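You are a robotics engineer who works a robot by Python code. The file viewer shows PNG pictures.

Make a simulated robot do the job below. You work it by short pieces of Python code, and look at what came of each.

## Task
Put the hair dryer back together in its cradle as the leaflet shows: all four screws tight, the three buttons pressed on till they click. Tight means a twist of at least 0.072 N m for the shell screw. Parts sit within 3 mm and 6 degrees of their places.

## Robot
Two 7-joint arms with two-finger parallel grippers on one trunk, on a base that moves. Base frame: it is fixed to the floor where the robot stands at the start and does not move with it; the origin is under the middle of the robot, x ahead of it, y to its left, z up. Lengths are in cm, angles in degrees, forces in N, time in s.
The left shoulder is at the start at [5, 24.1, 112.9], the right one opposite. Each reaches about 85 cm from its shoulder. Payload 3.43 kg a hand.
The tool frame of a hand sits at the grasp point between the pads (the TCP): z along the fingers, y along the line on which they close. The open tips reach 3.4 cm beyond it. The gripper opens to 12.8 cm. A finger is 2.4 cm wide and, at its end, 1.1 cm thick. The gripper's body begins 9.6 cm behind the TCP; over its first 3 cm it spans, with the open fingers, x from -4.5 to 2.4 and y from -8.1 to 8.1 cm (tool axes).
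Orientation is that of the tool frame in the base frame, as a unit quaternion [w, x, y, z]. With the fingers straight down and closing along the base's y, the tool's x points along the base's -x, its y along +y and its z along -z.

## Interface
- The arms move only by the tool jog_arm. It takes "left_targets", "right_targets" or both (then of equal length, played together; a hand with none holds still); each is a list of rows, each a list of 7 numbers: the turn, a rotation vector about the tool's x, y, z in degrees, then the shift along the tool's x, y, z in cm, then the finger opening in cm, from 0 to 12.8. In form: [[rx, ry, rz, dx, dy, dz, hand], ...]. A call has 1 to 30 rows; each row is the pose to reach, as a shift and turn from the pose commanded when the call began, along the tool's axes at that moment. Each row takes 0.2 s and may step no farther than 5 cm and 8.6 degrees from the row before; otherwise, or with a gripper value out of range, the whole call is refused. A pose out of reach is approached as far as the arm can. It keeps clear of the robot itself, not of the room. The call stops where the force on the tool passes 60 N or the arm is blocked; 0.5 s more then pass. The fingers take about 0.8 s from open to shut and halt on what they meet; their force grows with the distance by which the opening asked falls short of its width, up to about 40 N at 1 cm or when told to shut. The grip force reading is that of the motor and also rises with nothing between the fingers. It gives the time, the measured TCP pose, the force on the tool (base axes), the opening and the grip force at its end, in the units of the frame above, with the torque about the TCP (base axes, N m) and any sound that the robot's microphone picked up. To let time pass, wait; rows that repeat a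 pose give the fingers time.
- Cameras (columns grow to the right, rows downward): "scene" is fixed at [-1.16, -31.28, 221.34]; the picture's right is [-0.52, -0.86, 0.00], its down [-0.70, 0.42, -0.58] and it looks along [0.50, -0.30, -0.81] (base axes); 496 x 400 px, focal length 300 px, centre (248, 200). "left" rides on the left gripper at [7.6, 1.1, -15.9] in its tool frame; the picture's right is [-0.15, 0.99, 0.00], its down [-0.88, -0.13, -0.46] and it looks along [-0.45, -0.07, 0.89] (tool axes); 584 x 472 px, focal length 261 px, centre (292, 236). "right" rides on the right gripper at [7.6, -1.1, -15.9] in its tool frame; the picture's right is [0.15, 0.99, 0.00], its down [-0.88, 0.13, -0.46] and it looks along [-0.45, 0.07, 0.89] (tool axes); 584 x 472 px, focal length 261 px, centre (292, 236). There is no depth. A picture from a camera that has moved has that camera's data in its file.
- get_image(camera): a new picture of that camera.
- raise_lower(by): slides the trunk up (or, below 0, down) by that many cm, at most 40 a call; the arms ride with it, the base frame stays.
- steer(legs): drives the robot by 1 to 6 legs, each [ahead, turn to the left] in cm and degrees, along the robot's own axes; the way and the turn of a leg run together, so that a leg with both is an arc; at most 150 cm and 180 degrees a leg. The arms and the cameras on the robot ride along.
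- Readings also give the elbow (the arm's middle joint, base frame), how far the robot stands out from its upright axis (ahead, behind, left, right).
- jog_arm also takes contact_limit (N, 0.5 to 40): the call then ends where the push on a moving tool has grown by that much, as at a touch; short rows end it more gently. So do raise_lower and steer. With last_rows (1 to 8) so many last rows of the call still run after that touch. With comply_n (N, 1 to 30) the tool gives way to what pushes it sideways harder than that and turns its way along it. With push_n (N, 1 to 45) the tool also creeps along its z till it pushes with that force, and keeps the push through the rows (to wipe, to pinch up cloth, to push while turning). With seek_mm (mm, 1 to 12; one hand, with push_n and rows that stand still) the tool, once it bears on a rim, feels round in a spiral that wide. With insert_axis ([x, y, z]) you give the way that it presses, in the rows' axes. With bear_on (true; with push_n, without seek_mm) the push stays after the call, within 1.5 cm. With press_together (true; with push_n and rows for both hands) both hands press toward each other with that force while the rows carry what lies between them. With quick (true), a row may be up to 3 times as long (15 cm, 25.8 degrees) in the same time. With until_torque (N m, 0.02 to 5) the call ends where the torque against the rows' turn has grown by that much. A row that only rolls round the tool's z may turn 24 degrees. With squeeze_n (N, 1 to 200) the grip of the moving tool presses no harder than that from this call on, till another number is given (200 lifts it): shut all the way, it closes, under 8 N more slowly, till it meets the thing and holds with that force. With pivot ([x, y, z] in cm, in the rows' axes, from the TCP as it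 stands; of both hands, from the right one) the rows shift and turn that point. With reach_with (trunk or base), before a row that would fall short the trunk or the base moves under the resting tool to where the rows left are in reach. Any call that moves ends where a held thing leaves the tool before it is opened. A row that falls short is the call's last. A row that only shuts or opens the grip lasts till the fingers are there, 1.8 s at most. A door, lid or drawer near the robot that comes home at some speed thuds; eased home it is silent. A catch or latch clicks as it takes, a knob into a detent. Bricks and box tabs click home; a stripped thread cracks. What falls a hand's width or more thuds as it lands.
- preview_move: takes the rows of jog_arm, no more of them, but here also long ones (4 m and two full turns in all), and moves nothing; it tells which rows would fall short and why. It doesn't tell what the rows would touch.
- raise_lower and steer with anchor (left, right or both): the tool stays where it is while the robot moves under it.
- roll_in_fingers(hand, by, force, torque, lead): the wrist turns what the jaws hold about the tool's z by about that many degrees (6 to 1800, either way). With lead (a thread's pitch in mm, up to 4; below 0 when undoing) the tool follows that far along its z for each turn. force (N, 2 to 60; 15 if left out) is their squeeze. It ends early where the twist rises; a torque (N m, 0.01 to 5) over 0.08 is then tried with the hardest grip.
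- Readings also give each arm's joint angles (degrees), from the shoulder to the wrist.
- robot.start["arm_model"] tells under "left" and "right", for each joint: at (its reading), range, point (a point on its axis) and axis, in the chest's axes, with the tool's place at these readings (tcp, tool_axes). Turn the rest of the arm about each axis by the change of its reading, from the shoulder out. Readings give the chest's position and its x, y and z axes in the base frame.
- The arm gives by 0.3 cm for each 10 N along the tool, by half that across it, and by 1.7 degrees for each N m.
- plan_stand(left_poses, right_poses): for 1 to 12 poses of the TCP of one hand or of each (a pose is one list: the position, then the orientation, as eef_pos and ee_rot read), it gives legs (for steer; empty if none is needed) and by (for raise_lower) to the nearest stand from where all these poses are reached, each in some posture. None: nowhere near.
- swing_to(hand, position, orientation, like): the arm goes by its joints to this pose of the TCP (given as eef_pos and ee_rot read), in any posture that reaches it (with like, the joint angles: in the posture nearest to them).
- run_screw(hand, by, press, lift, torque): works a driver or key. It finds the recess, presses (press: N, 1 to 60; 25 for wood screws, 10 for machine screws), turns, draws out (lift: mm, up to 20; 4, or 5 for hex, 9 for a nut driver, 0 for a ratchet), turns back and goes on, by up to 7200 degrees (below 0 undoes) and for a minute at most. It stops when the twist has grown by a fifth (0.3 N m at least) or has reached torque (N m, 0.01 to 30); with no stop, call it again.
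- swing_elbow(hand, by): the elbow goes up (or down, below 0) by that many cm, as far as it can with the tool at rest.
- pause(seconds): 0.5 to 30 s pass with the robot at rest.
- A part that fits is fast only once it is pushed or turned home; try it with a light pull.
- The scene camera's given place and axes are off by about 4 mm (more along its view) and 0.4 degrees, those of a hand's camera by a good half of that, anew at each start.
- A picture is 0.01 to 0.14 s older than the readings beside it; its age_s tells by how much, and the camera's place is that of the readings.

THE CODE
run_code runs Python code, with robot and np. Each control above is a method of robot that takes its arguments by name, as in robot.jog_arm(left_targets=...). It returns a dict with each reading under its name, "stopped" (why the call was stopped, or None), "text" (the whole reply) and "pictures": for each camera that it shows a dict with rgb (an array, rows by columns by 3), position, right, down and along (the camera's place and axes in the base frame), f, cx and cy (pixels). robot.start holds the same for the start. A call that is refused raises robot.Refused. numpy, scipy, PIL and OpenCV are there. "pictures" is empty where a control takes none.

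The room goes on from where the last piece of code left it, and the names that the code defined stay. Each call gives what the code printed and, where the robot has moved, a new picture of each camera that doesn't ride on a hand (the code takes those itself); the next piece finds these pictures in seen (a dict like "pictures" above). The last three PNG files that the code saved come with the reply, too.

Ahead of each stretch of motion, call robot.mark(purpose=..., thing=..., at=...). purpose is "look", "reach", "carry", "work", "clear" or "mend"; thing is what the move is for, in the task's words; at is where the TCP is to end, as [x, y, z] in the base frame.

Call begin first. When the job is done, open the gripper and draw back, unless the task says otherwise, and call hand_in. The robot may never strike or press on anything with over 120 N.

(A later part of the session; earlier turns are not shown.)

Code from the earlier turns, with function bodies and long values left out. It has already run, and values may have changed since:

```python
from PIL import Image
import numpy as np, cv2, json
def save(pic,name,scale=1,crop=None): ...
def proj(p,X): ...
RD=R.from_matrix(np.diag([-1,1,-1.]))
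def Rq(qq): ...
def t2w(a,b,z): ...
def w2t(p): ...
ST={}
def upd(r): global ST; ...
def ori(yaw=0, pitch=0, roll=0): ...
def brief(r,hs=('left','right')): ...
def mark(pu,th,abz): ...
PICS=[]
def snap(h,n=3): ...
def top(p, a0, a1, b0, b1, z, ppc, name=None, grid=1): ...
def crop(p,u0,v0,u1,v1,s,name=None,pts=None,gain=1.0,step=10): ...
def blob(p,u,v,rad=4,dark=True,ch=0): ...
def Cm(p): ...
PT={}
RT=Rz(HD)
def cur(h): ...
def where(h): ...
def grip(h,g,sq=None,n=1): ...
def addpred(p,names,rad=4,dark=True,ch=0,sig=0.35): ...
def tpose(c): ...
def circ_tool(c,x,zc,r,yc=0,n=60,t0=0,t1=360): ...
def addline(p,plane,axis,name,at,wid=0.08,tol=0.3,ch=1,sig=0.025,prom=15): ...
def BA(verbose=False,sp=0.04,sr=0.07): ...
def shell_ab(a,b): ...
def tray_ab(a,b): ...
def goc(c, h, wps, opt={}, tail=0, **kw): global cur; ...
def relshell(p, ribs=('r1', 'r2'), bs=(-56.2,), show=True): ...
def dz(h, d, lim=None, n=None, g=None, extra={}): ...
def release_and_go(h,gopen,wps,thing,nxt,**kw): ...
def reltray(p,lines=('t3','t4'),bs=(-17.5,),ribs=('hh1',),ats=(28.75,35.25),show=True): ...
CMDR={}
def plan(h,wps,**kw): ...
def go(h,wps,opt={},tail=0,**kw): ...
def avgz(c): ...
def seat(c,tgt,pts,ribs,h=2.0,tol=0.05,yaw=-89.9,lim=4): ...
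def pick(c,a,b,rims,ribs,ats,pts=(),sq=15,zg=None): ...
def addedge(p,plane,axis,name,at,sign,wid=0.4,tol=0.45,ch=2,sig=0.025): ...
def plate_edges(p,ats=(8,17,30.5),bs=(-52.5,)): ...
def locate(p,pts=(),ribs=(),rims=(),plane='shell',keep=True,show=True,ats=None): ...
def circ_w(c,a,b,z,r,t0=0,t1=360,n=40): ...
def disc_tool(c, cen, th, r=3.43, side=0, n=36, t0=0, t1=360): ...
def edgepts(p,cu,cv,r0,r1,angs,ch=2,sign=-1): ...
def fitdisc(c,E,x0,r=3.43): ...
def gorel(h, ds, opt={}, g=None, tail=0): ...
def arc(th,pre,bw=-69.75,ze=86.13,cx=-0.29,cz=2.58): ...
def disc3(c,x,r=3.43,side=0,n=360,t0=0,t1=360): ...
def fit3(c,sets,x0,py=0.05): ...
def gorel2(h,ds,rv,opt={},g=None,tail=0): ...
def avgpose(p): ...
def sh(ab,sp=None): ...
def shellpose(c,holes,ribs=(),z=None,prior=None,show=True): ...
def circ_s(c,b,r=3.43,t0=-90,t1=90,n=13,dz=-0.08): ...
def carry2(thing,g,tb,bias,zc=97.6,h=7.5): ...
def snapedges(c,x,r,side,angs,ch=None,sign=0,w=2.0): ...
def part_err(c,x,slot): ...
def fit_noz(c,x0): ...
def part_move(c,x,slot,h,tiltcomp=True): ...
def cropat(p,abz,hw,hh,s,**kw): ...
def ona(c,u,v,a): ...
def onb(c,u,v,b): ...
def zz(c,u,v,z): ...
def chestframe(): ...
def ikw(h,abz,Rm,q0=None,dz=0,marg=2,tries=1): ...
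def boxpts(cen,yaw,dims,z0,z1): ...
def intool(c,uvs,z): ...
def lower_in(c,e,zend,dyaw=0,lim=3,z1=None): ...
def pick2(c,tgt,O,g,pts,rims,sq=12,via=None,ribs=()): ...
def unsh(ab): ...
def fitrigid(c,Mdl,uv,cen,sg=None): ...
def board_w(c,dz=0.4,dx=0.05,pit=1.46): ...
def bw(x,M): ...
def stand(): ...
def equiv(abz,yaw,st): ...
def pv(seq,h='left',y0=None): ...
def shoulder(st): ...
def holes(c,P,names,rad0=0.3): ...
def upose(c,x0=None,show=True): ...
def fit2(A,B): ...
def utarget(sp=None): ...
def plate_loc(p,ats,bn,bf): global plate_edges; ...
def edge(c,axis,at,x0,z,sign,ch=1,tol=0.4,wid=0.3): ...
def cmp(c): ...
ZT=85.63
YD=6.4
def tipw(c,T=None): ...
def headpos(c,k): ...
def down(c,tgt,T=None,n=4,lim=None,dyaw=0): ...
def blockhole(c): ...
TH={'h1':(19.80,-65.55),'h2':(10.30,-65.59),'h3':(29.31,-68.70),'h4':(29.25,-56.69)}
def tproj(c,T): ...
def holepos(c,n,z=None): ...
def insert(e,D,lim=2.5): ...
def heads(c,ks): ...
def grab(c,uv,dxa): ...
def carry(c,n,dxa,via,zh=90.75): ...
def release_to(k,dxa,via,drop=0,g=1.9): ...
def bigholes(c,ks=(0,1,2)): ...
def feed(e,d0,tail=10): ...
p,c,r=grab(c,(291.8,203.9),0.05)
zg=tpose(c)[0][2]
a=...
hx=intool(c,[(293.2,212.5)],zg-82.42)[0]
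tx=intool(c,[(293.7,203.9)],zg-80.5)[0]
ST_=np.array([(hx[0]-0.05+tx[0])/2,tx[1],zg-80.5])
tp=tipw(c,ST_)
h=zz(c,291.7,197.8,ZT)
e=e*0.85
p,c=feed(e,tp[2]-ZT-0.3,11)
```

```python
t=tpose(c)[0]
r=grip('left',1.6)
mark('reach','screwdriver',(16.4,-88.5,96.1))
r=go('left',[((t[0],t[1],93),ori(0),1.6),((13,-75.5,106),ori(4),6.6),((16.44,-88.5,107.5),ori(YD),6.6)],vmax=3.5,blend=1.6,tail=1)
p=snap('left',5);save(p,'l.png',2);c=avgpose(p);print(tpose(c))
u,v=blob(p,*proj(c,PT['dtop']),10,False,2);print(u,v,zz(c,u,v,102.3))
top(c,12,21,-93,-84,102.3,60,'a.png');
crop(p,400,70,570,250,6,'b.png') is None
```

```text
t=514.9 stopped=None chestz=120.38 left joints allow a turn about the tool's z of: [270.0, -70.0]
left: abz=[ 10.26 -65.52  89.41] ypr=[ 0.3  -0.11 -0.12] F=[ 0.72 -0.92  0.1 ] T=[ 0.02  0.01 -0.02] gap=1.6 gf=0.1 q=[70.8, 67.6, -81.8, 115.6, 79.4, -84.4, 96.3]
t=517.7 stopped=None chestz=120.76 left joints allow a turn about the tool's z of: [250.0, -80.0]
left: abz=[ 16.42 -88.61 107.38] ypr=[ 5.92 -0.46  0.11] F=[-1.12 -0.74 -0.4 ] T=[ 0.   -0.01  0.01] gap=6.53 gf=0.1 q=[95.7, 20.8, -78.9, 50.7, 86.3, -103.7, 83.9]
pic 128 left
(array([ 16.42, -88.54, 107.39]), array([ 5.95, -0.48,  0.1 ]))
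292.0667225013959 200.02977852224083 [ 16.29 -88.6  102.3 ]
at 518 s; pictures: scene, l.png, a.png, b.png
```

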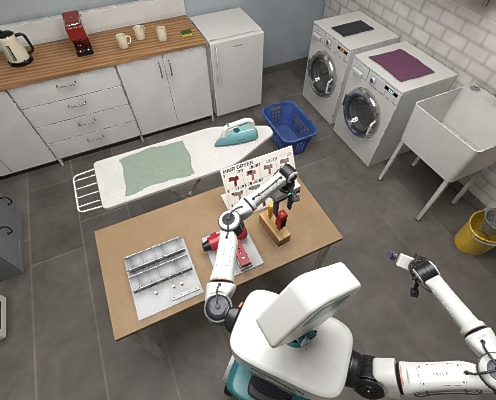

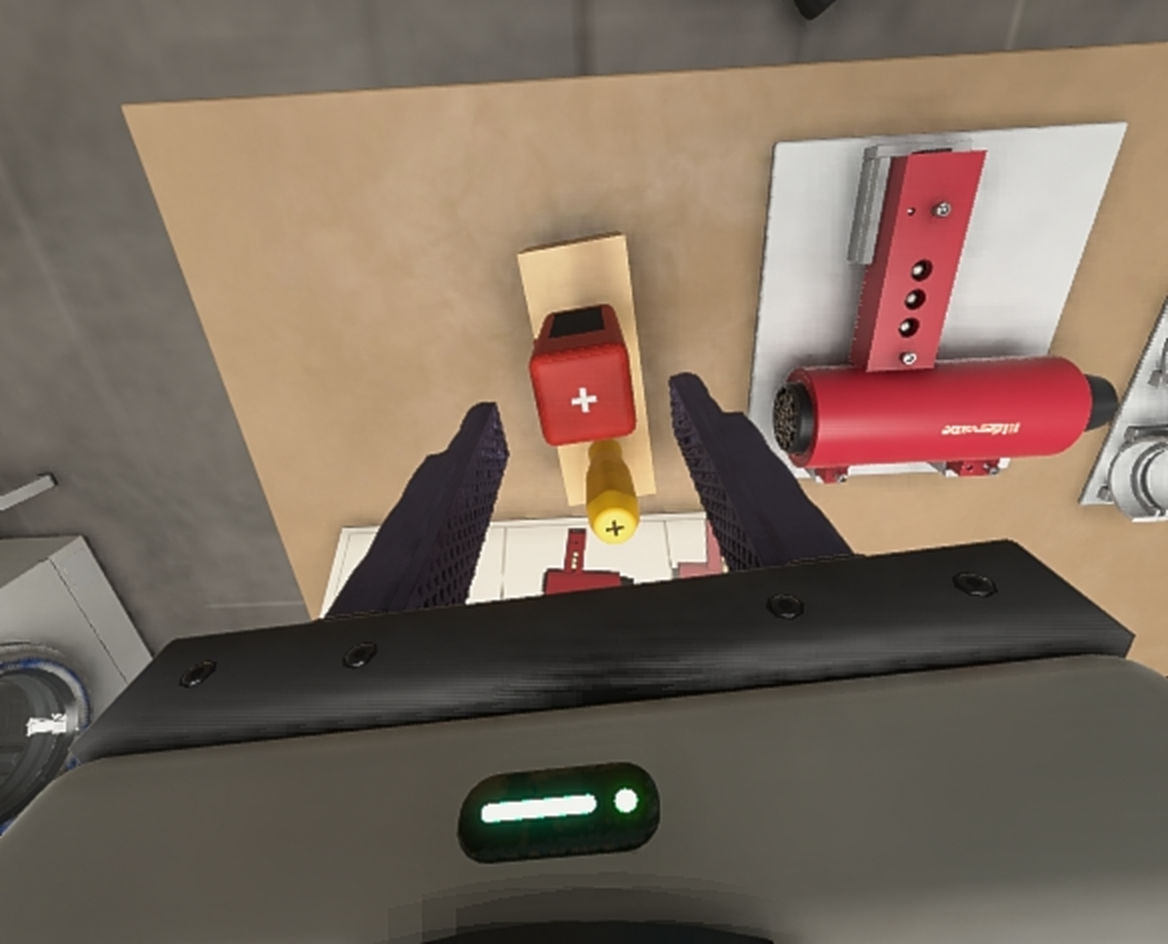

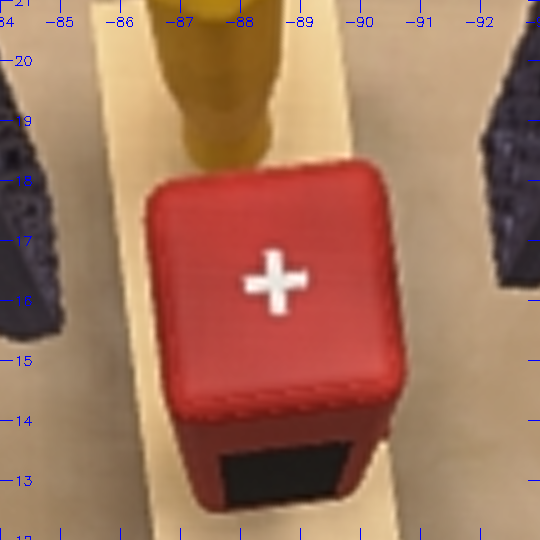

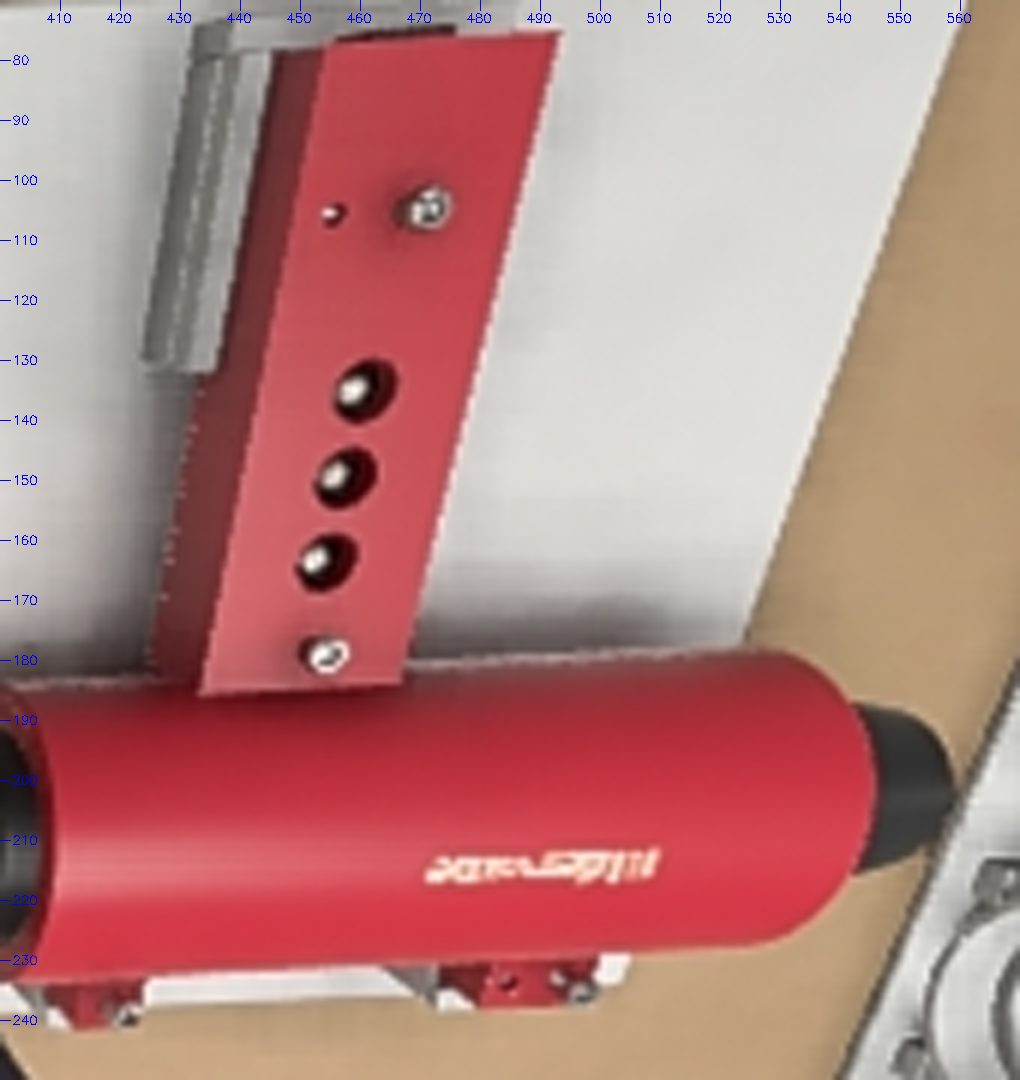

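```python
c128=c
print(bigholes(c))
for n,uv in (('h2',(471.5,104.5)),('h1',(454.7,179)),('h3',(421,239.5)),('h4',(497,235.3))): print(n,TH[n],[np.round(zz(c,*uv,z),2).tolist() for z in (86.2,86.5,86.8)])
r=goc(c,'left',[((16.34,-88.54,96.15),ori(YD),6.2)],vmax=2.2,tail=1)
p=snap('left',3);c=avgpose(p);print(tpose(c),intool(c,[blob(p,293.7,284,14,False,2)],tpose(c)[0][2]-102.35),intool(c,[(271.5,185.7)],3.2))
save(p,'l.png',1.5)
```

```text
[array([ 17.72, -65.64,   0.69]), array([ 15.81, -65.65,   0.69]), array([ 13.93, -65.65,   0.69])]
h2 (10.3, -65.59) [[10.22, -65.55, 86.2], [10.21, -65.73, 86.5], [10.2, -65.92, 86.8]]
h1 (19.8, -65.55) [[19.76, -65.44, 86.2], [19.68, -65.63, 86.5], [19.59, -65.81, 86.8]]
h3 (29.31, -68.7) [[29.41, -68.54, 86.2], [29.24, -68.7, 86.5], [29.08, -68.86, 86.8]]
h4 (29.25, -56.69) [[29.21, -56.62, 86.2], [29.05, -56.88, 86.5], [28.89, -57.13, 86.8]]
t=519.5 stopped=None chestz=120.83 left joints allow a turn about the tool's z of: [250.0, -80.0]
left: abz=[ 16.31 -88.6   96.19] ypr=[ 6.5  -0.    0.11] F=[ 0.43 -0.25  0.3 ] T=[ 0.01  0.01 -0.04] gap=6.26 gf=0.1 q=[85.1, 23.4, -81.8, 56.3, 82.8, -92.7, 86.8]
pic 129 left
(array([ 16.31, -88.56,  96.15]), array([ 6.54, -0.03,  0.14])) [[-0.3  -0.02 -6.2 ]] [[ 2.1 -1.3  3.2]]
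at 520 s; pictures: scene, l.png
```

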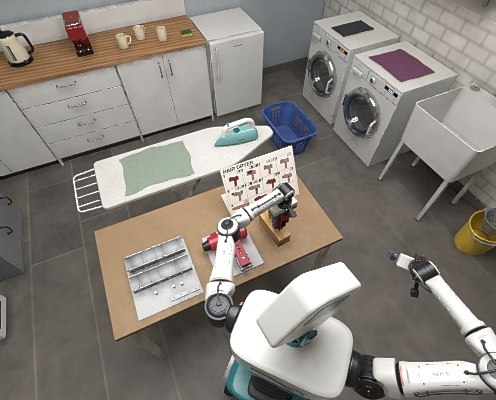

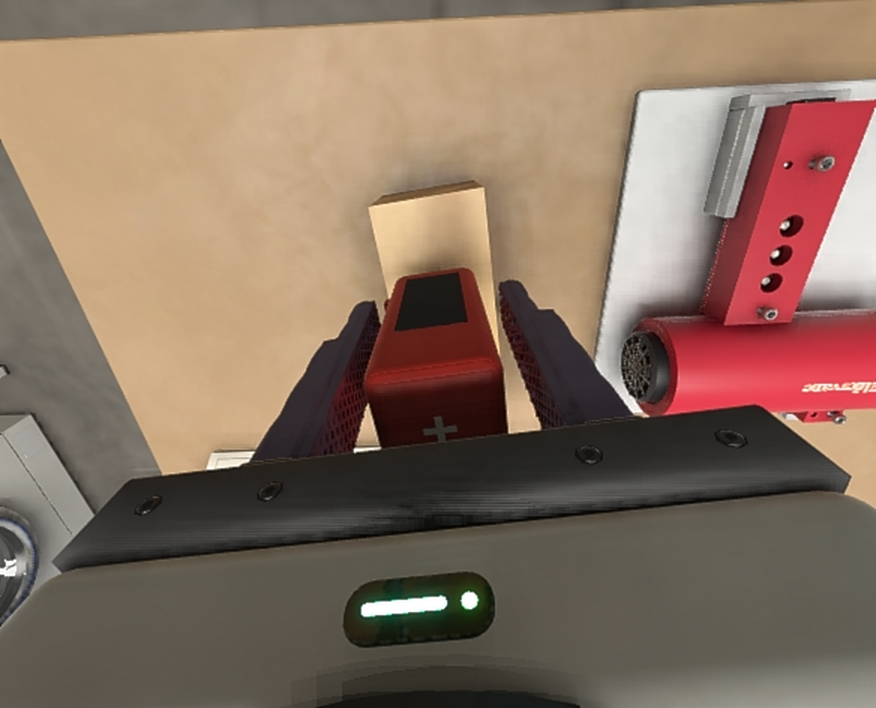

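```python
r=grip('left',0,sq=200)
p=snap('left',3);c=avgpose(p);DHOME=tpose(c);print(DHOME)
HZ=86.45
mark('carry','screwdriver',(10.3,-65.59,102.6))
t=DHOME[0]
r=go('left',[((t[0],t[1],105.6),ori(YD),None),((10.3,-66.5,105.4),None,None),((10.3,-65.59,104.5),None,None)],vmax=3.0,blend=1.0,tail=1)
p=snap('left',8);save(p,'l.png',2);c=avgpose(p);print(tpose(c),tipw(c))
Image.fromarray(np.hstack([crop(p,272,150,312,190,16,step=5,pts=[proj(c,t2w(*TH['h2'],HZ))]),crop(PICS[105],272,150,312,190,16,step=5)])).save('a.png')
```

```text
t=520.6 stopped=None chestz=120.83 left joints allow a turn about the tool's z of: [250.0, -80.0]
left: abz=[ 16.3  -88.62  96.2 ] ypr=[ 6.5 -0.   0. ] F=[ 0.6   0.07 -0.1 ] T=[0.01 0.   0.02] gap=4.19 gf=40.3 q=[85.1, 23.4, -81.8, 56.3, 82.8, -92.7, 86.8]
pic 130 left
(array([ 16.3 , -88.58,  96.17]), array([ 6.54, -0.03,  0.06]))
t=523.6 stopped=None chestz=120.42 left joints allow a turn about the tool's z of: [270.0, -70.0]
left: abz=[ 10.4  -65.55 104.51] ypr=[ 6.5  -0.11 -0.  ] F=[ 0.01 -0.1  -4.1 ] T=[ 0.01  0.02 -0.01] gap=4.19 gf=40.2 q=[90.6, 66.9, -75.7, 115.3, 96.7, -103.3, 103.6]
pic 131 left
(array([ 10.29, -65.58, 104.55]), array([ 6.53, -0.07,  0.02])) [ 10.25 -65.6   89.1 ]
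at 524 s; pictures: scene, l.png, a.png
```

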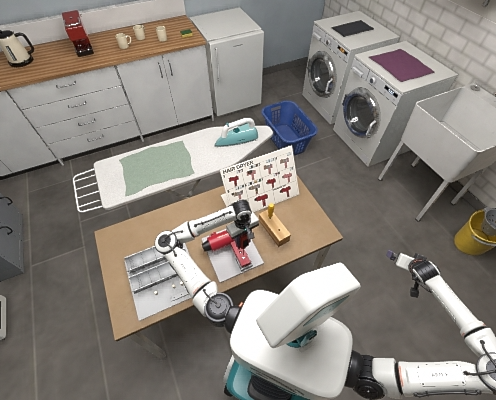

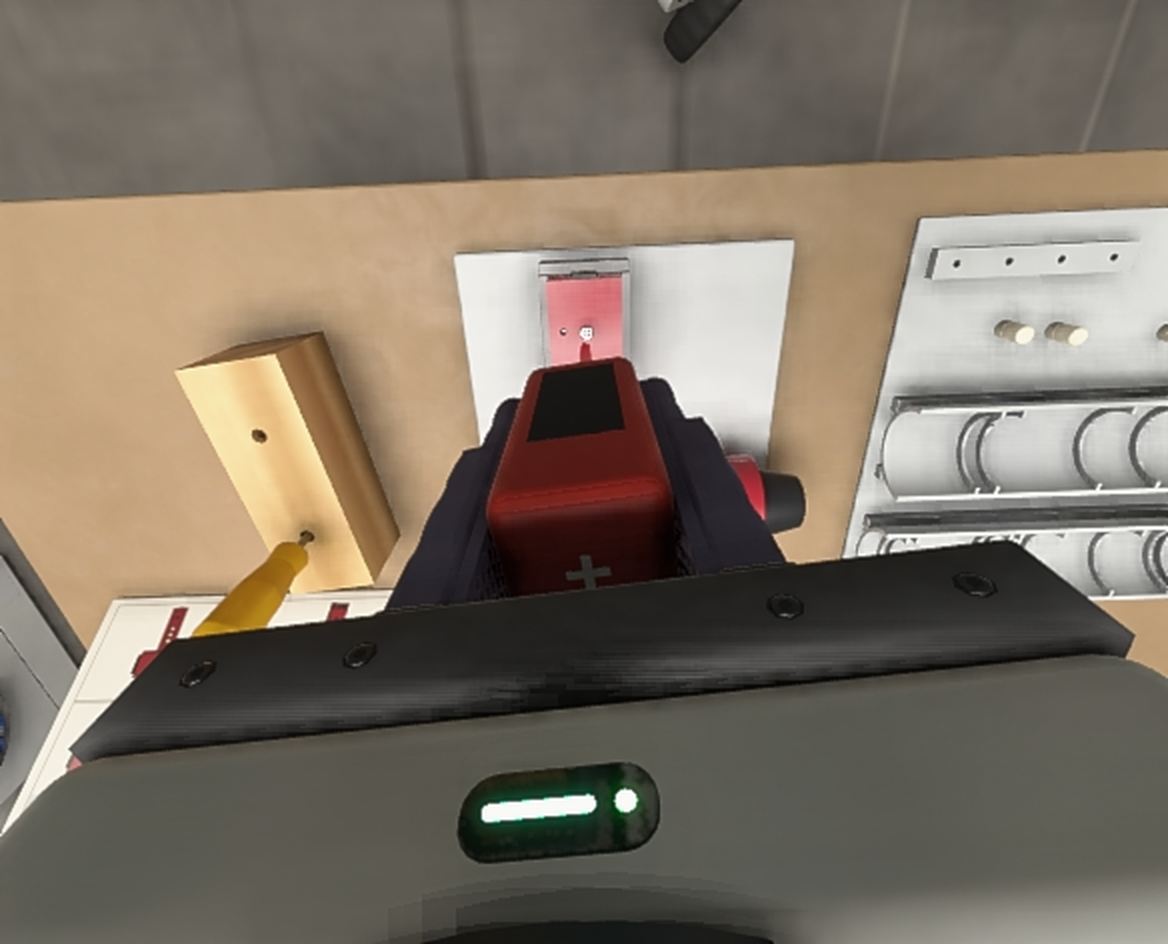

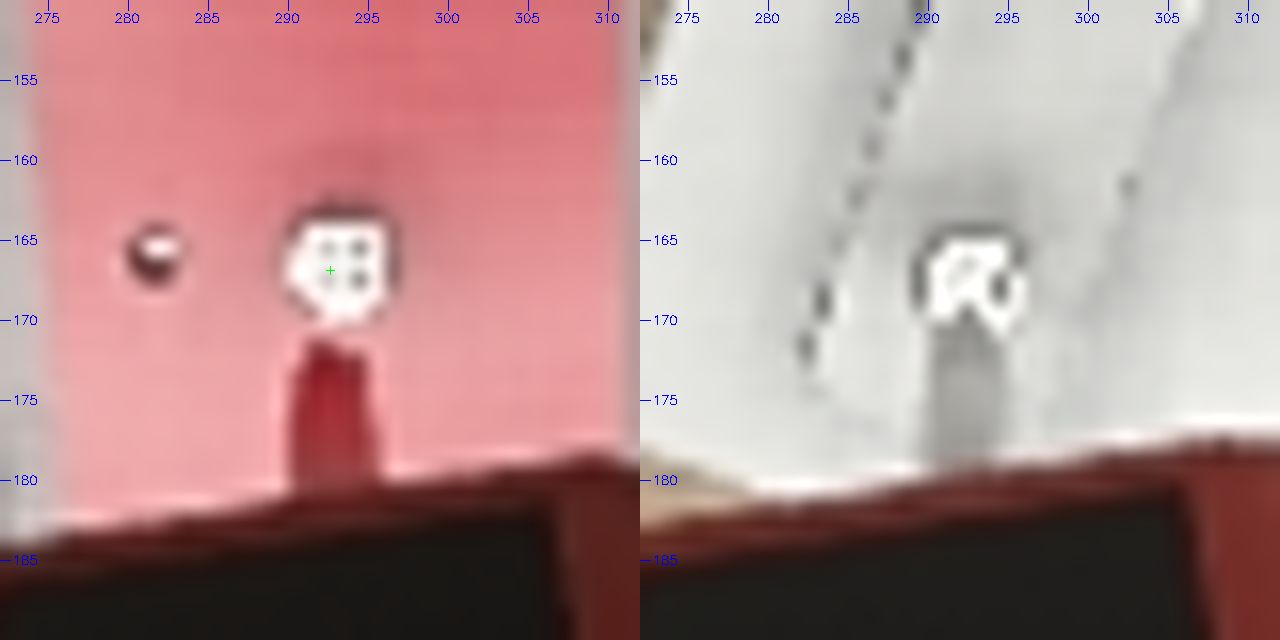

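```python
TIPT=intool(c,[(292.7,172.6)],15.6)[0];print(TIPT)
h=zz(c,293.3,166.6,HZ);print(h,tipw(c))
r=down(c,(h[0],h[1],HZ+0.55))
p=snap('left',8);c=avgpose(p);print(tpose(c),tipw(c))
def aimpic(p,c,z=None): return crop(p,272,150,312,190,20,'a.png',step=5,pts=[proj(c,t2w(*tipw(c)[:2],z or HZ))])
aimpic(p,c) is None
```

```text
[-0.16 -0.03 15.6 ]
[ 10.27 -65.5   86.45] [ 10.43 -65.59  88.95]
move [-0.16  0.09 -1.95]
t=524.6 stopped=None chestz=120.42 left joints allow a turn about the tool's z of: [270.0, -70.0]
left: abz=[ 10.35 -65.49 102.6 ] ypr=[ 6.5  -0.12  0.11] F=[ 0.36  0.35 -3.  ] T=[0.02 0.01 0.04] gap=4.19 gf=40.3 q=[88.2, 67.8, -76.6, 116.5, 94.7, -100.8, 103.5]
pic 132 left
(array([ 10.31, -65.49, 102.62]), array([ 6.54, -0.05,  0.06])) [ 10.46 -65.49  87.02]
at 525 s; pictures: scene, a.png
```

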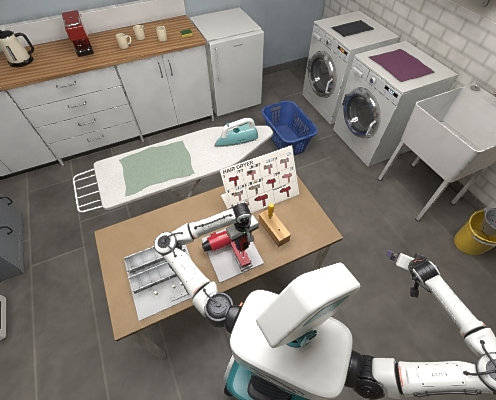

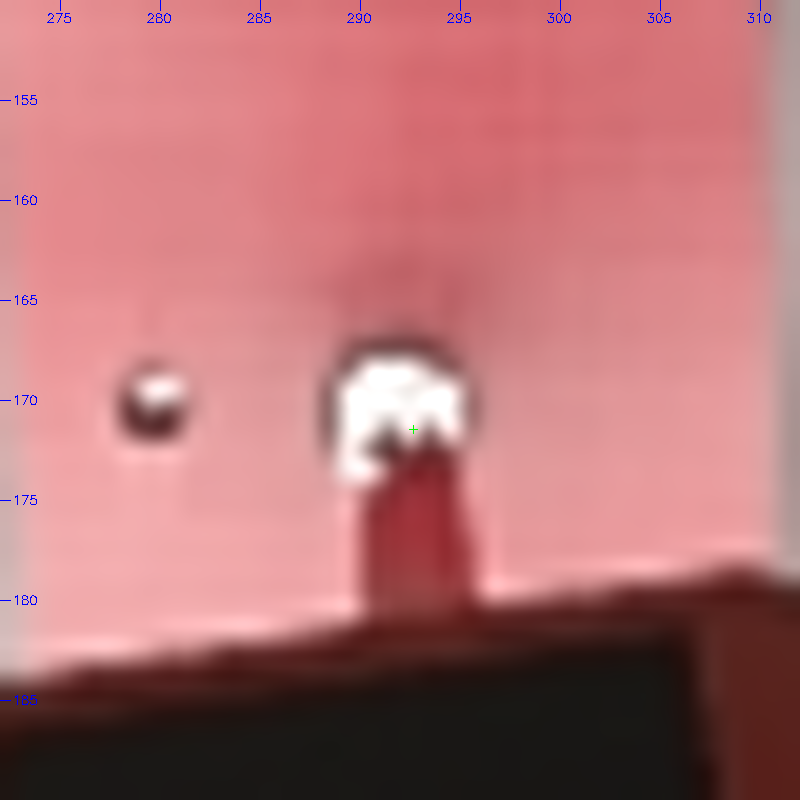

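```python
mark('work','screw',(10.3,-65.59,101.4))
r=upd(robot.run_screw(hand='left',by=5400,press=15,lift=4,torque=0.11));CMDR.clear();brief(r,('left',));print(r['text'][-300:])
p=snap('left',8);c=avgpose(p);print(tpose(c),tipw(c))
aimpic(p,c) is None
```

```text
t=549.6 stopped=the bit climbs out: the screw is home, or wants a harder push chestz=120.42 turned: 0.0|stopped: the bit climbs out: the screw is home, or wants a harder push
left: abz=[ 10.19 -65.56 101.51] ypr=[ 6.73 -0.12  0.23] F=[-0.17 -0.22 -4.  ] T=[ 0.02 -0.01  0.  ] gap=4.19 gf=39.4 q=[86.1, 67.8, -76.3, 116.6, 93.4, -99.7, 103.5]
6, 2.6]
robot x, y, heading: [5.9, -47.64, -55.1]
stands out: [56.7, 28.0, 58.7, 56.5]
chest position: [5.19, -47.63, 120.42]
chest axes: [[0.5731, -0.8195, -0.0002], [0.8195, 0.5731, -0.0002], [0.0003, -0.0001, 1.0]]
turned: 0.0
stopped: the bit climbs out: the screw is home, or wants a harder push
pic 133 left
(array([ 10.18, -65.54, 101.53]), array([ 6.72, -0.15,  0.14])) [ 10.3  -65.52  85.93]
at 550 s; pictures: scene, a.png
```

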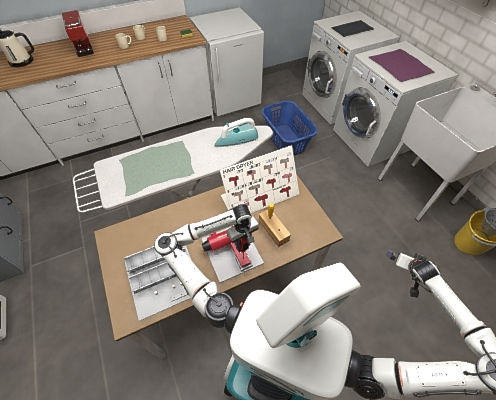

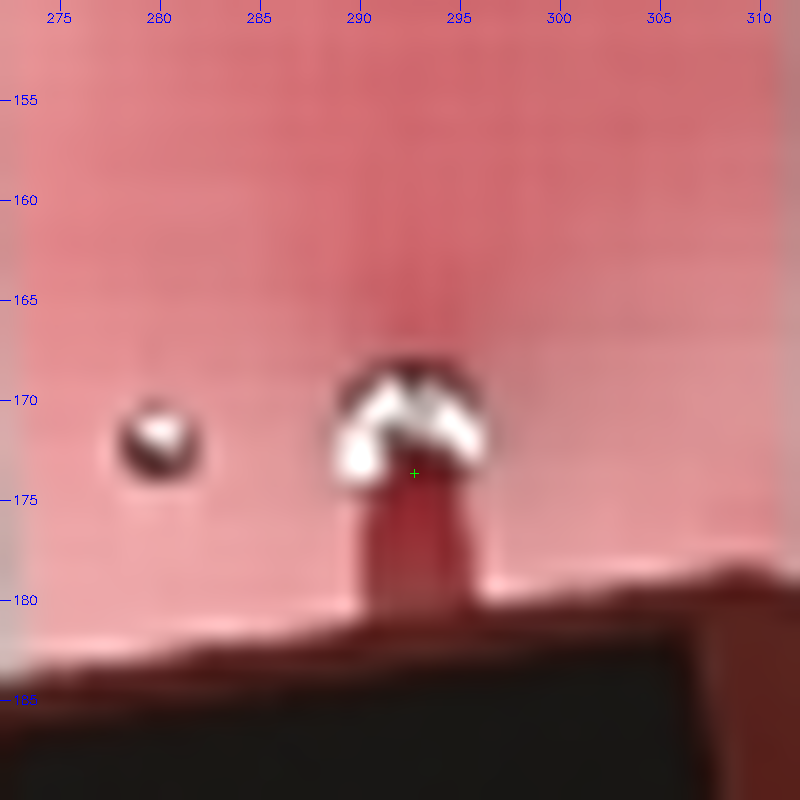

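```python
print([k for k in r.keys() if 'mean' in k or 'sound' in k])
r=upd(robot.jog_arm(left_targets=[[0,0,0,0,0,0,0]]*3+[[0,0,4*(i+1),0,0,0,0] for i in range(25)],push_n=7,until_torque=0.08));CMDR.clear();brief(r,('left',));print(r['left_torque'])
```

```text
[]
t=551.5 stopped=stopped in row 7 (left hand): the torque grew by the amount asked; the commanded pose is now the measured one chestz=120.41 left joints allow a turn about the tool's z of: [260.0, -70.0]|stopped in row 7 (left hand): the torque grew by the amount asked; the commanded pose is now the measured one
left: abz=[ 10.2  -65.5  101.45] ypr=[-2.22 -0.03  0.34] F=[ 0.17 -0.58 -0.6 ] T=[ 0.02 -0.02 -0.01] gap=4.19 gf=39.7 q=[85.3, 67.5, -75.6, 116.6, 93.0, -100.1, 94.8]
[0.02, -0.02, -0.01]
at 551 s; pictures: scene
```

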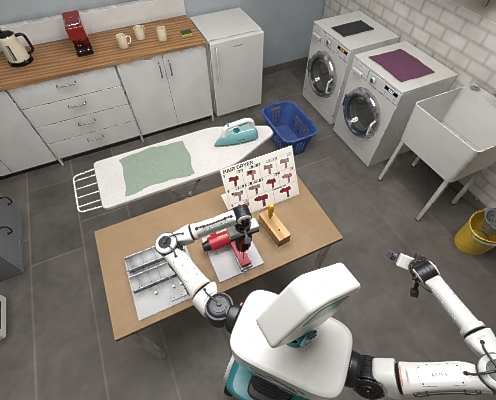

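```python
r=upd(robot.jog_arm(left_targets=[[0,0,0,0,0,0,0]]*2+[[0,0,0.5*(i+1),0,0,0,0] for i in range(3)]+[[0,0,1.5,0,0,0,0]]*2,push_n=7));brief(r,('left',));print(r['left_torque'])
for i in range(3):
    r=upd(robot.pause(seconds=0.5));print(r['left_torque'],r['left_wrist_force'],r['time'])
```

```text
t=553.1 stopped=None chestz=120.49 left joints allow a turn about the tool's z of: [260.0, -80.0]
left: abz=[ 10.15 -65.52 101.51] ypr=[-3.71  0.2   0.36] F=[-0.33  1.87  8.9 ] T=[0.26 0.04 0.01] gap=4.19 gf=40.3 q=[85.2, 67.4, -75.6, 116.7, 92.7, -100.1, 93.6]
[0.26, 0.01, 0.01]
[0.22, -0.18, 0.03] [0.0, 1.0, 7.9] 554.1
[0.22, -0.14, 0.04] [0.2, 0.8, 5.9] 555.0
[0.31, -0.17, 0.05] [1.1, 0.9, 6.1] 556.0
at 556 s; pictures: scene
```

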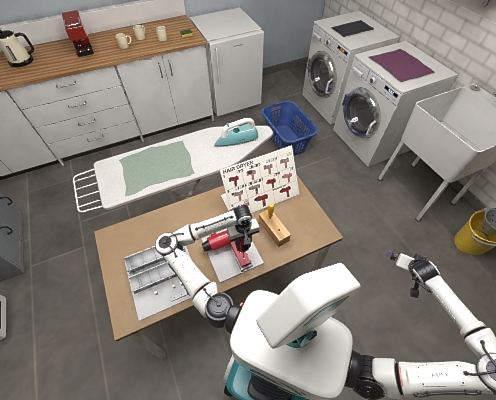

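```python
r=dz('left',2.8,n=4)
p=snap('left',8);c=avgpose(p);print(tpose(c),tipw(c))
aimpic(p,c,86.0) is None
```

```text
t=560.1 stopped=None chestz=120.39 left joints allow a turn about the tool's z of: [260.0, -70.0]
left: abz=[ 10.17 -65.63 103.92] ypr=[-3.83 -0.03  0.34] F=[-0.78 -0.2  -3.6 ] T=[-0.01 -0.01  0.02] gap=4.18 gf=39.8 q=[87.6, 66.5, -73.5, 115.8, 95.4, -103.6, 93.9]
pic 134 left
(array([ 10.13, -65.69, 103.89]), array([-3.78, -0.02,  0.34])) [ 10.29 -65.63  88.29]
at 560 s; pictures: scene, a.png
```

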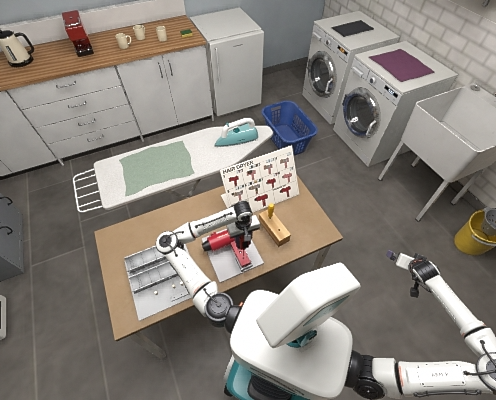

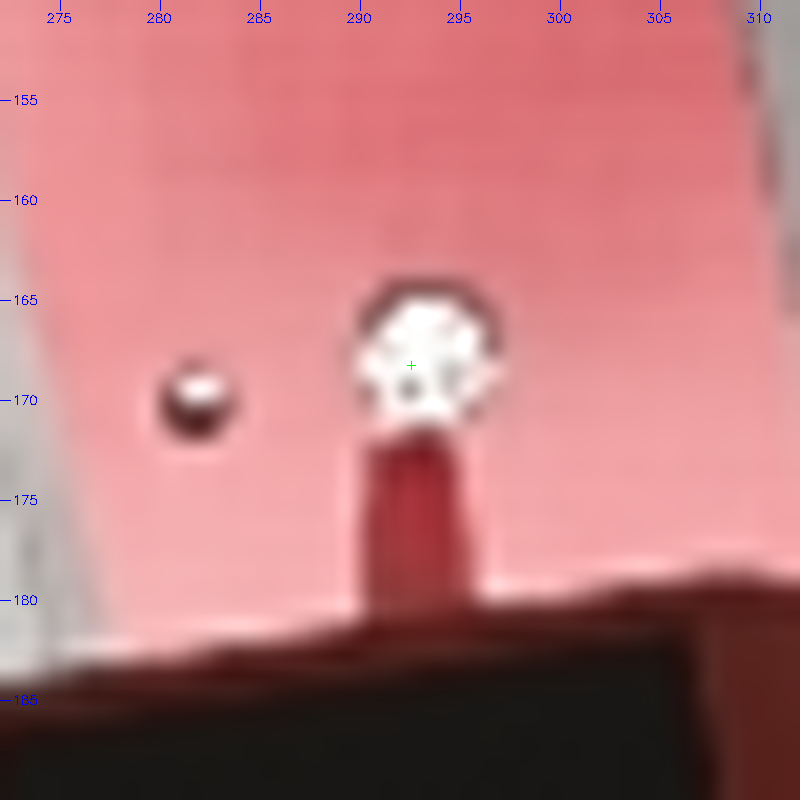

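```python
h=zz(c,293.4,167.8,86.02);print(h)
F0=-3.3
r=down(c,(h[0],h[1],86.02+0.05),n=4)
log=[]
def step(deg,pn=6,n=2):
    r=upd(robot.jog_arm(left_targets=[[0,0,deg*(i+1)/n,0,0,0,0] for i in range(n)],push_n=pn))
    yaw=(RT.inv()*Rq(r['left_ee_rot'])*RD.inv()).as_euler('ZYX',degrees=True)[0]
    log.append((r['time'],round(yaw,1),r['left_eef_pos'][2],round(r['left_wrist_force'][2]-F0,1),*r['left_torque']));print(log[-1]);return r
r=step(0,4,4)
for i in range(14):
    r=step(2.5,5.5)
    if r['left_wrist_force'][2]-F0>8.5:
        upd(robot.jog_arm(left_targets=[[0,0,0,0,0,-0.4,0]]));print('eased');break
CMDR.clear()
```

```text
[ 10.25 -65.52  86.02]
move [-0.04  0.12 -2.22]
t=561.2 stopped=None chestz=120.39 left joints allow a turn about the tool's z of: [260.0, -70.0]
left: abz=[ 10.16 -65.58 101.75] ypr=[-3.84  0.07  0.47] F=[ 0.32 -0.16 -3.4 ] T=[-0.03  0.02  0.  ] gap=4.18 gf=39.6 q=[85.0, 67.5, -74.6, 116.9, 93.1, -100.8, 93.5]
(562.2, np.float64(-3.7), 101.42, 5.3, -0.08, -0.1, -0.01)
(562.9, np.float64(-6.1), 101.45, 6.6, -0.17, -0.05, 0.03)
(564.1, np.float64(-8.2), 101.34, 5.6, -0.16, -0.06, 0.21)
(564.9, np.float64(-11.2), 101.33, 6.4, -0.15, -0.04, 0.03)
(565.8, np.float64(-13.7), 101.49, 8.3, -0.39, -0.15, 0.05)
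(567.0, np.float64(-15.9), 101.33, 4.1, -0.22, -0.1, 0.2)
(568.0, np.float64(-18.7), 101.41, 8.0, -0.28, -0.03, 0.04)
(569.2, np.float64(-20.6), 101.28, 6.0, -0.22, -0.05, 0.19)
(570.0, np.float64(-23.2), 101.28, 6.7, -0.19, -0.01, 0.2)
(570.8, np.float64(-26.4), 101.51, 5.7, -0.21, -0.08, 0.0)
(572.0, np.float64(-28.6), 101.24, 5.8, -0.2, -0.09, 0.12)
(573.0, np.float64(-31.1), 101.37, 20.9, 0.14, 0.05, 0.13)
eased
at 574 s; pictures: scene
```

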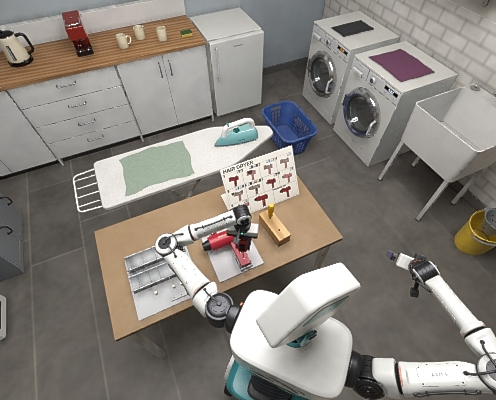

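```python
print(ST['text'][-250:])
def toscrew(n,yaw,via):
    t=w2t(cur('left')[0]);O=ori(yaw);off=RT.inv().apply(O.apply(TIPT));tg=np.array(TH[n])-off[:2]
    mark('reach','screw',(*tg,102.6))
    w=[((t[0],t[1],min(via,t[2]+2.5)),None,None)]
    if via>104.6: w+=[((t[0],t[1],via),None,None),((*tg,via),O,None)]
    w+=[((*tg,104.4),O,None)]
    go('left',w,vmax=2.5,blend=0.9,tail=1)
    p=snap('left',8);c=avgpose(p);print(tpose(c),tipw(c))
    crop(p,272,150,312,190,20,'a.png',step=5,pts=[proj(c,t2w(*TH[n],HZ))]);return p,c
p,c=toscrew('h1',-12,104.4);save(p,'l.png',2)
```

```text
unk travel left (down, up): [-37.6, 2.5]
robot x, y, heading: [5.9, -47.64, -55.1]
stands out: [56.7, 28.0, 58.7, 56.5]
chest position: [5.32, -47.62, 120.42]
chest axes: [[0.5731, -0.8195, -0.0002], [0.8195, 0.5731, -0.0002], [0.0002, -0.0001, 1.0]]
t=576.1 stopped=None chestz=120.42 left joints allow a turn about the tool's z of: [240.0, -100.0]
left: abz=[ 19.6  -65.66 104.41] ypr=[-12.04   0.07   0.25] F=[ 0.45 -0.35 -3.1 ] T=[-0.01 -0.01 -0.02] gap=4.14 gf=40.4 q=[86.2, 64.9, -71.4, 96.8, 89.9, -105.4, 67.5]
pic 135 left
(array([ 19.57, -65.59, 104.39]), array([-12.07,   0.12,   0.25])) [ 19.77 -65.59  88.79]
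at 576 s; pictures: scene, a.png, l.png
```

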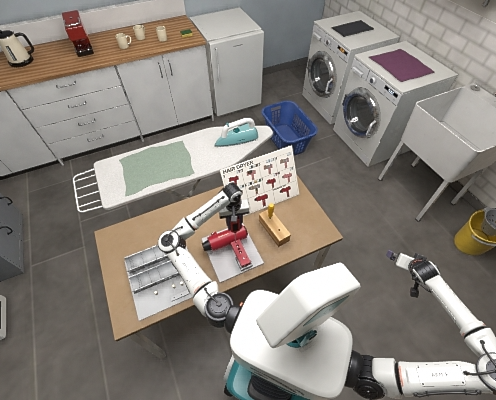

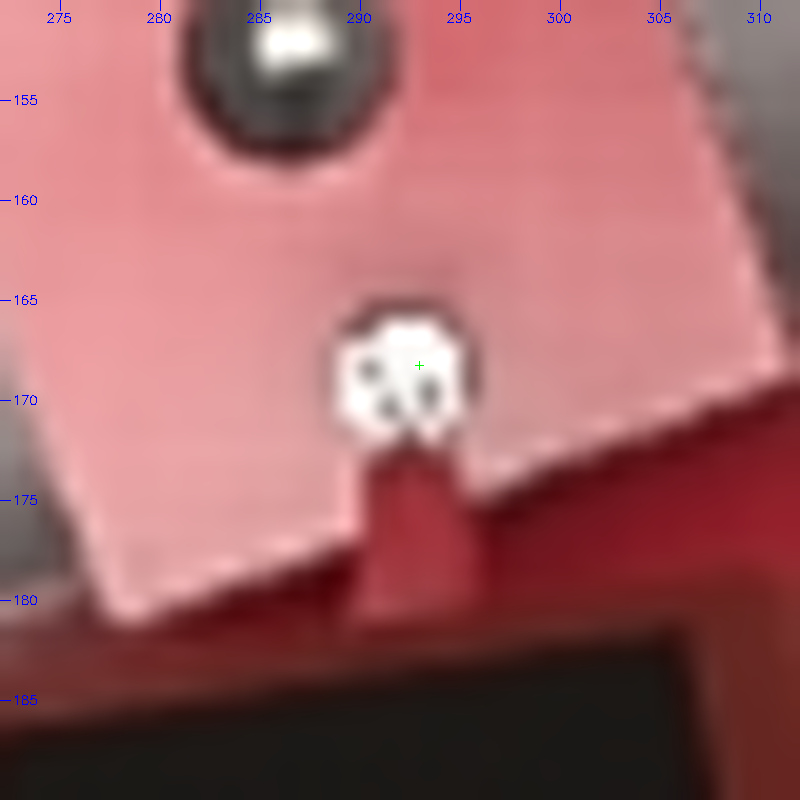

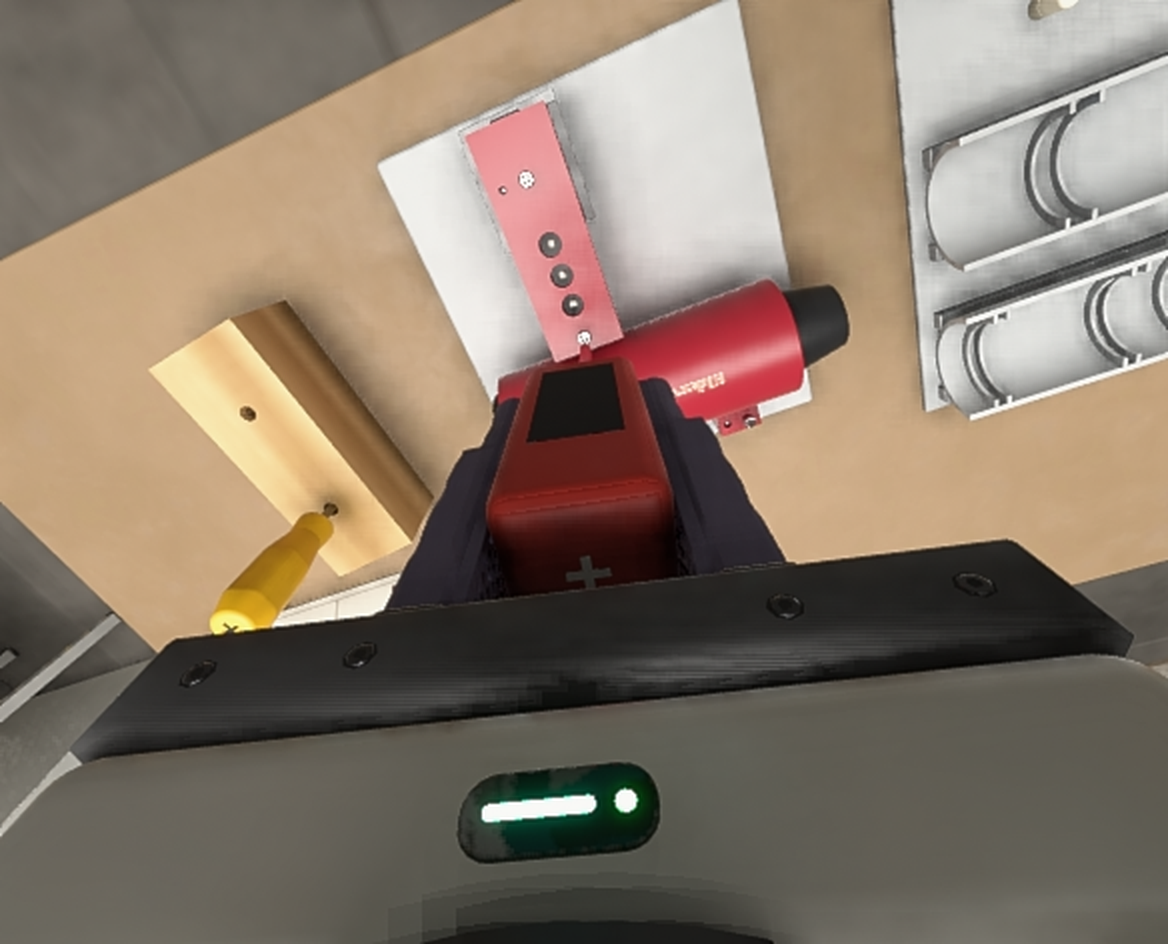

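```python
def drive(c,uv,n,press=22):
    h=zz(c,*uv,HZ);print(h)
    down(c,(h[0],h[1],HZ+0.55))
    p=snap('left',6);c=avgpose(p);a=crop(p,272,150,312,190,14,step=5,pts=[proj(c,t2w(*tipw(c)[:2],HZ))])
    return p,c,a
p,c,a=drive(c,(292.1,168.9),'h1');Image.fromarray(a).save('a.png');print(tipw(c))
```

```text
[ 19.84 -65.68  86.45]
move [ 0.07 -0.09 -1.79]
t=577.4 stopped=None chestz=120.46 left joints allow a turn about the tool's z of: [240.0, -100.0]
left: abz=[ 19.53 -65.59 102.64] ypr=[-12.16   0.09   0.13] F=[ 0.57  0.27 -4.2 ] T=[ 0.   -0.03 -0.01] gap=4.14 gf=40.4 q=[84.1, 65.2, -72.0, 97.2, 88.9, -103.0, 67.4]
pic 136 left
[ 19.7  -65.66  87.  ]
at 577 s; pictures: scene, a.png
```

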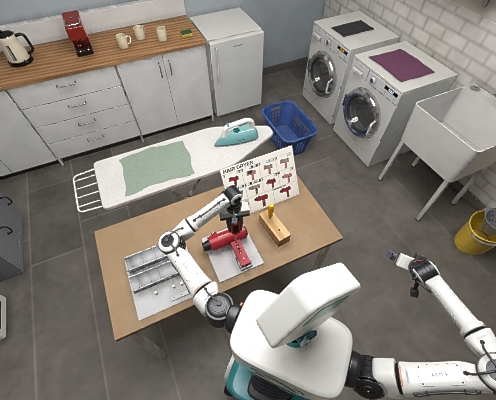

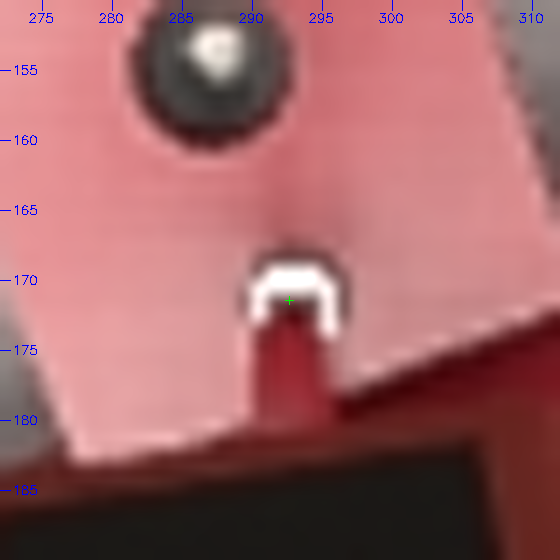

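```python
def run(n,press=22):
    mark('work','screw',(*TH[n],101.4))
    r=upd(robot.run_screw(hand='left',by=5400,press=press,lift=4,torque=0.11));CMDR.clear();brief(r,('left',))
    p=snap('left',8);c=avgpose(p);print(tpose(c),tipw(c));aimpic(p,c,86.02);return p,c
p,c=run('h1')
```

```text
t=605.7 stopped=the bit climbs out: the screw is home, or wants a harder push chestz=120.46 turned: 0.0|stopped: the bit climbs out: the screw is home, or wants a harder push
left: abz=[ 19.95 -65.47 101.33] ypr=[-12.04  -1.15  -0.08] F=[-0.48  0.65 -2.8 ] T=[ 0.   -0.04 -0.03] gap=4.14 gf=40.1 q=[81.7, 65.2, -71.1, 95.7, 88.7, -101.9, 65.8]
pic 137 left
(array([ 19.95, -65.51, 101.35]), array([-11.95,  -1.12,  -0.1 ])) [ 19.79 -65.53  85.75]
at 606 s; pictures: scene, a.png
```

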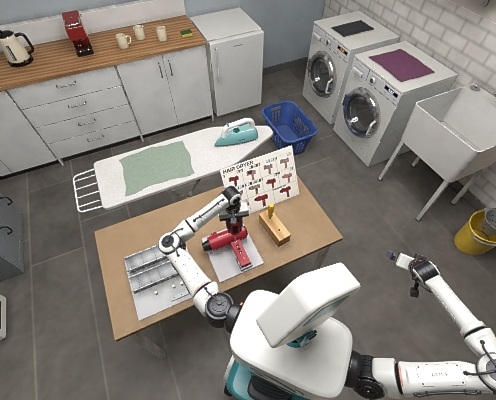

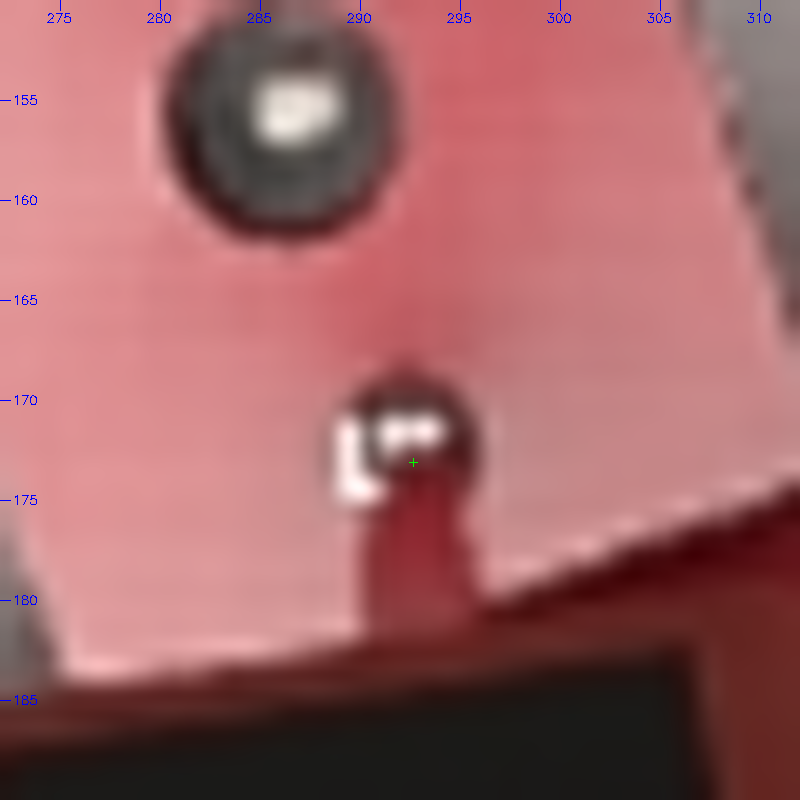

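```python
def check(nmax=4,pn=13):
    best=0
    for i in range(nmax):
        r=upd(robot.jog_arm(left_targets=[[0,0,0,0,0,0,0]]*(4 if i==0 else 1),push_n=pn))
        known=['time','left','right_','trunk travel','robot x','stands out','chest']
        print(r['time'],'z',r['left_eef_pos'][2],'push',round(r['left_wrist_force'][2]-F0,1),'T',r['left_torque'],[l for l in r['text'].split('\n') if not any(l.startswith(k) for k in known)])
        best=max(best,r['left_torque'][2])
        if best>=0.13: break
    CMDR.clear();return best
b=check()
p,c=toscrew('h4',-3,105.6);save(p,'l.png',2)
```

```text
606.7 z 101.24 push 12.7 T [0.17, 0.0, 0.02] []
607.5 z 101.24 push 12.9 T [0.08, 0.08, 0.02] []
608.4 z 101.23 push 16.9 T [0.63, 0.66, 0.02] []
609.1 z 101.23 push 14.9 T [0.14, -0.01, -0.01] []
t=613.2 stopped=None chestz=120.33 left joints allow a turn about the tool's z of: [220.0, -120.0]
left: abz=[ 29.34 -56.78 103.81] ypr=[-3.71 -0.34 -0.03] F=[ 0.53 -1.04 -2.9 ] T=[ 0.   -0.03 -0.03] gap=4.14 gf=40.0 q=[82.9, 71.4, -67.4, 79.8, 85.1, -105.4, 51.6]
pic 138 left
(array([ 29.28, -56.72, 103.79]), array([-3.65, -0.38, -0.02])) [ 29.34 -56.76  88.19]
at 613 s; pictures: scene, a.png, l.png
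```

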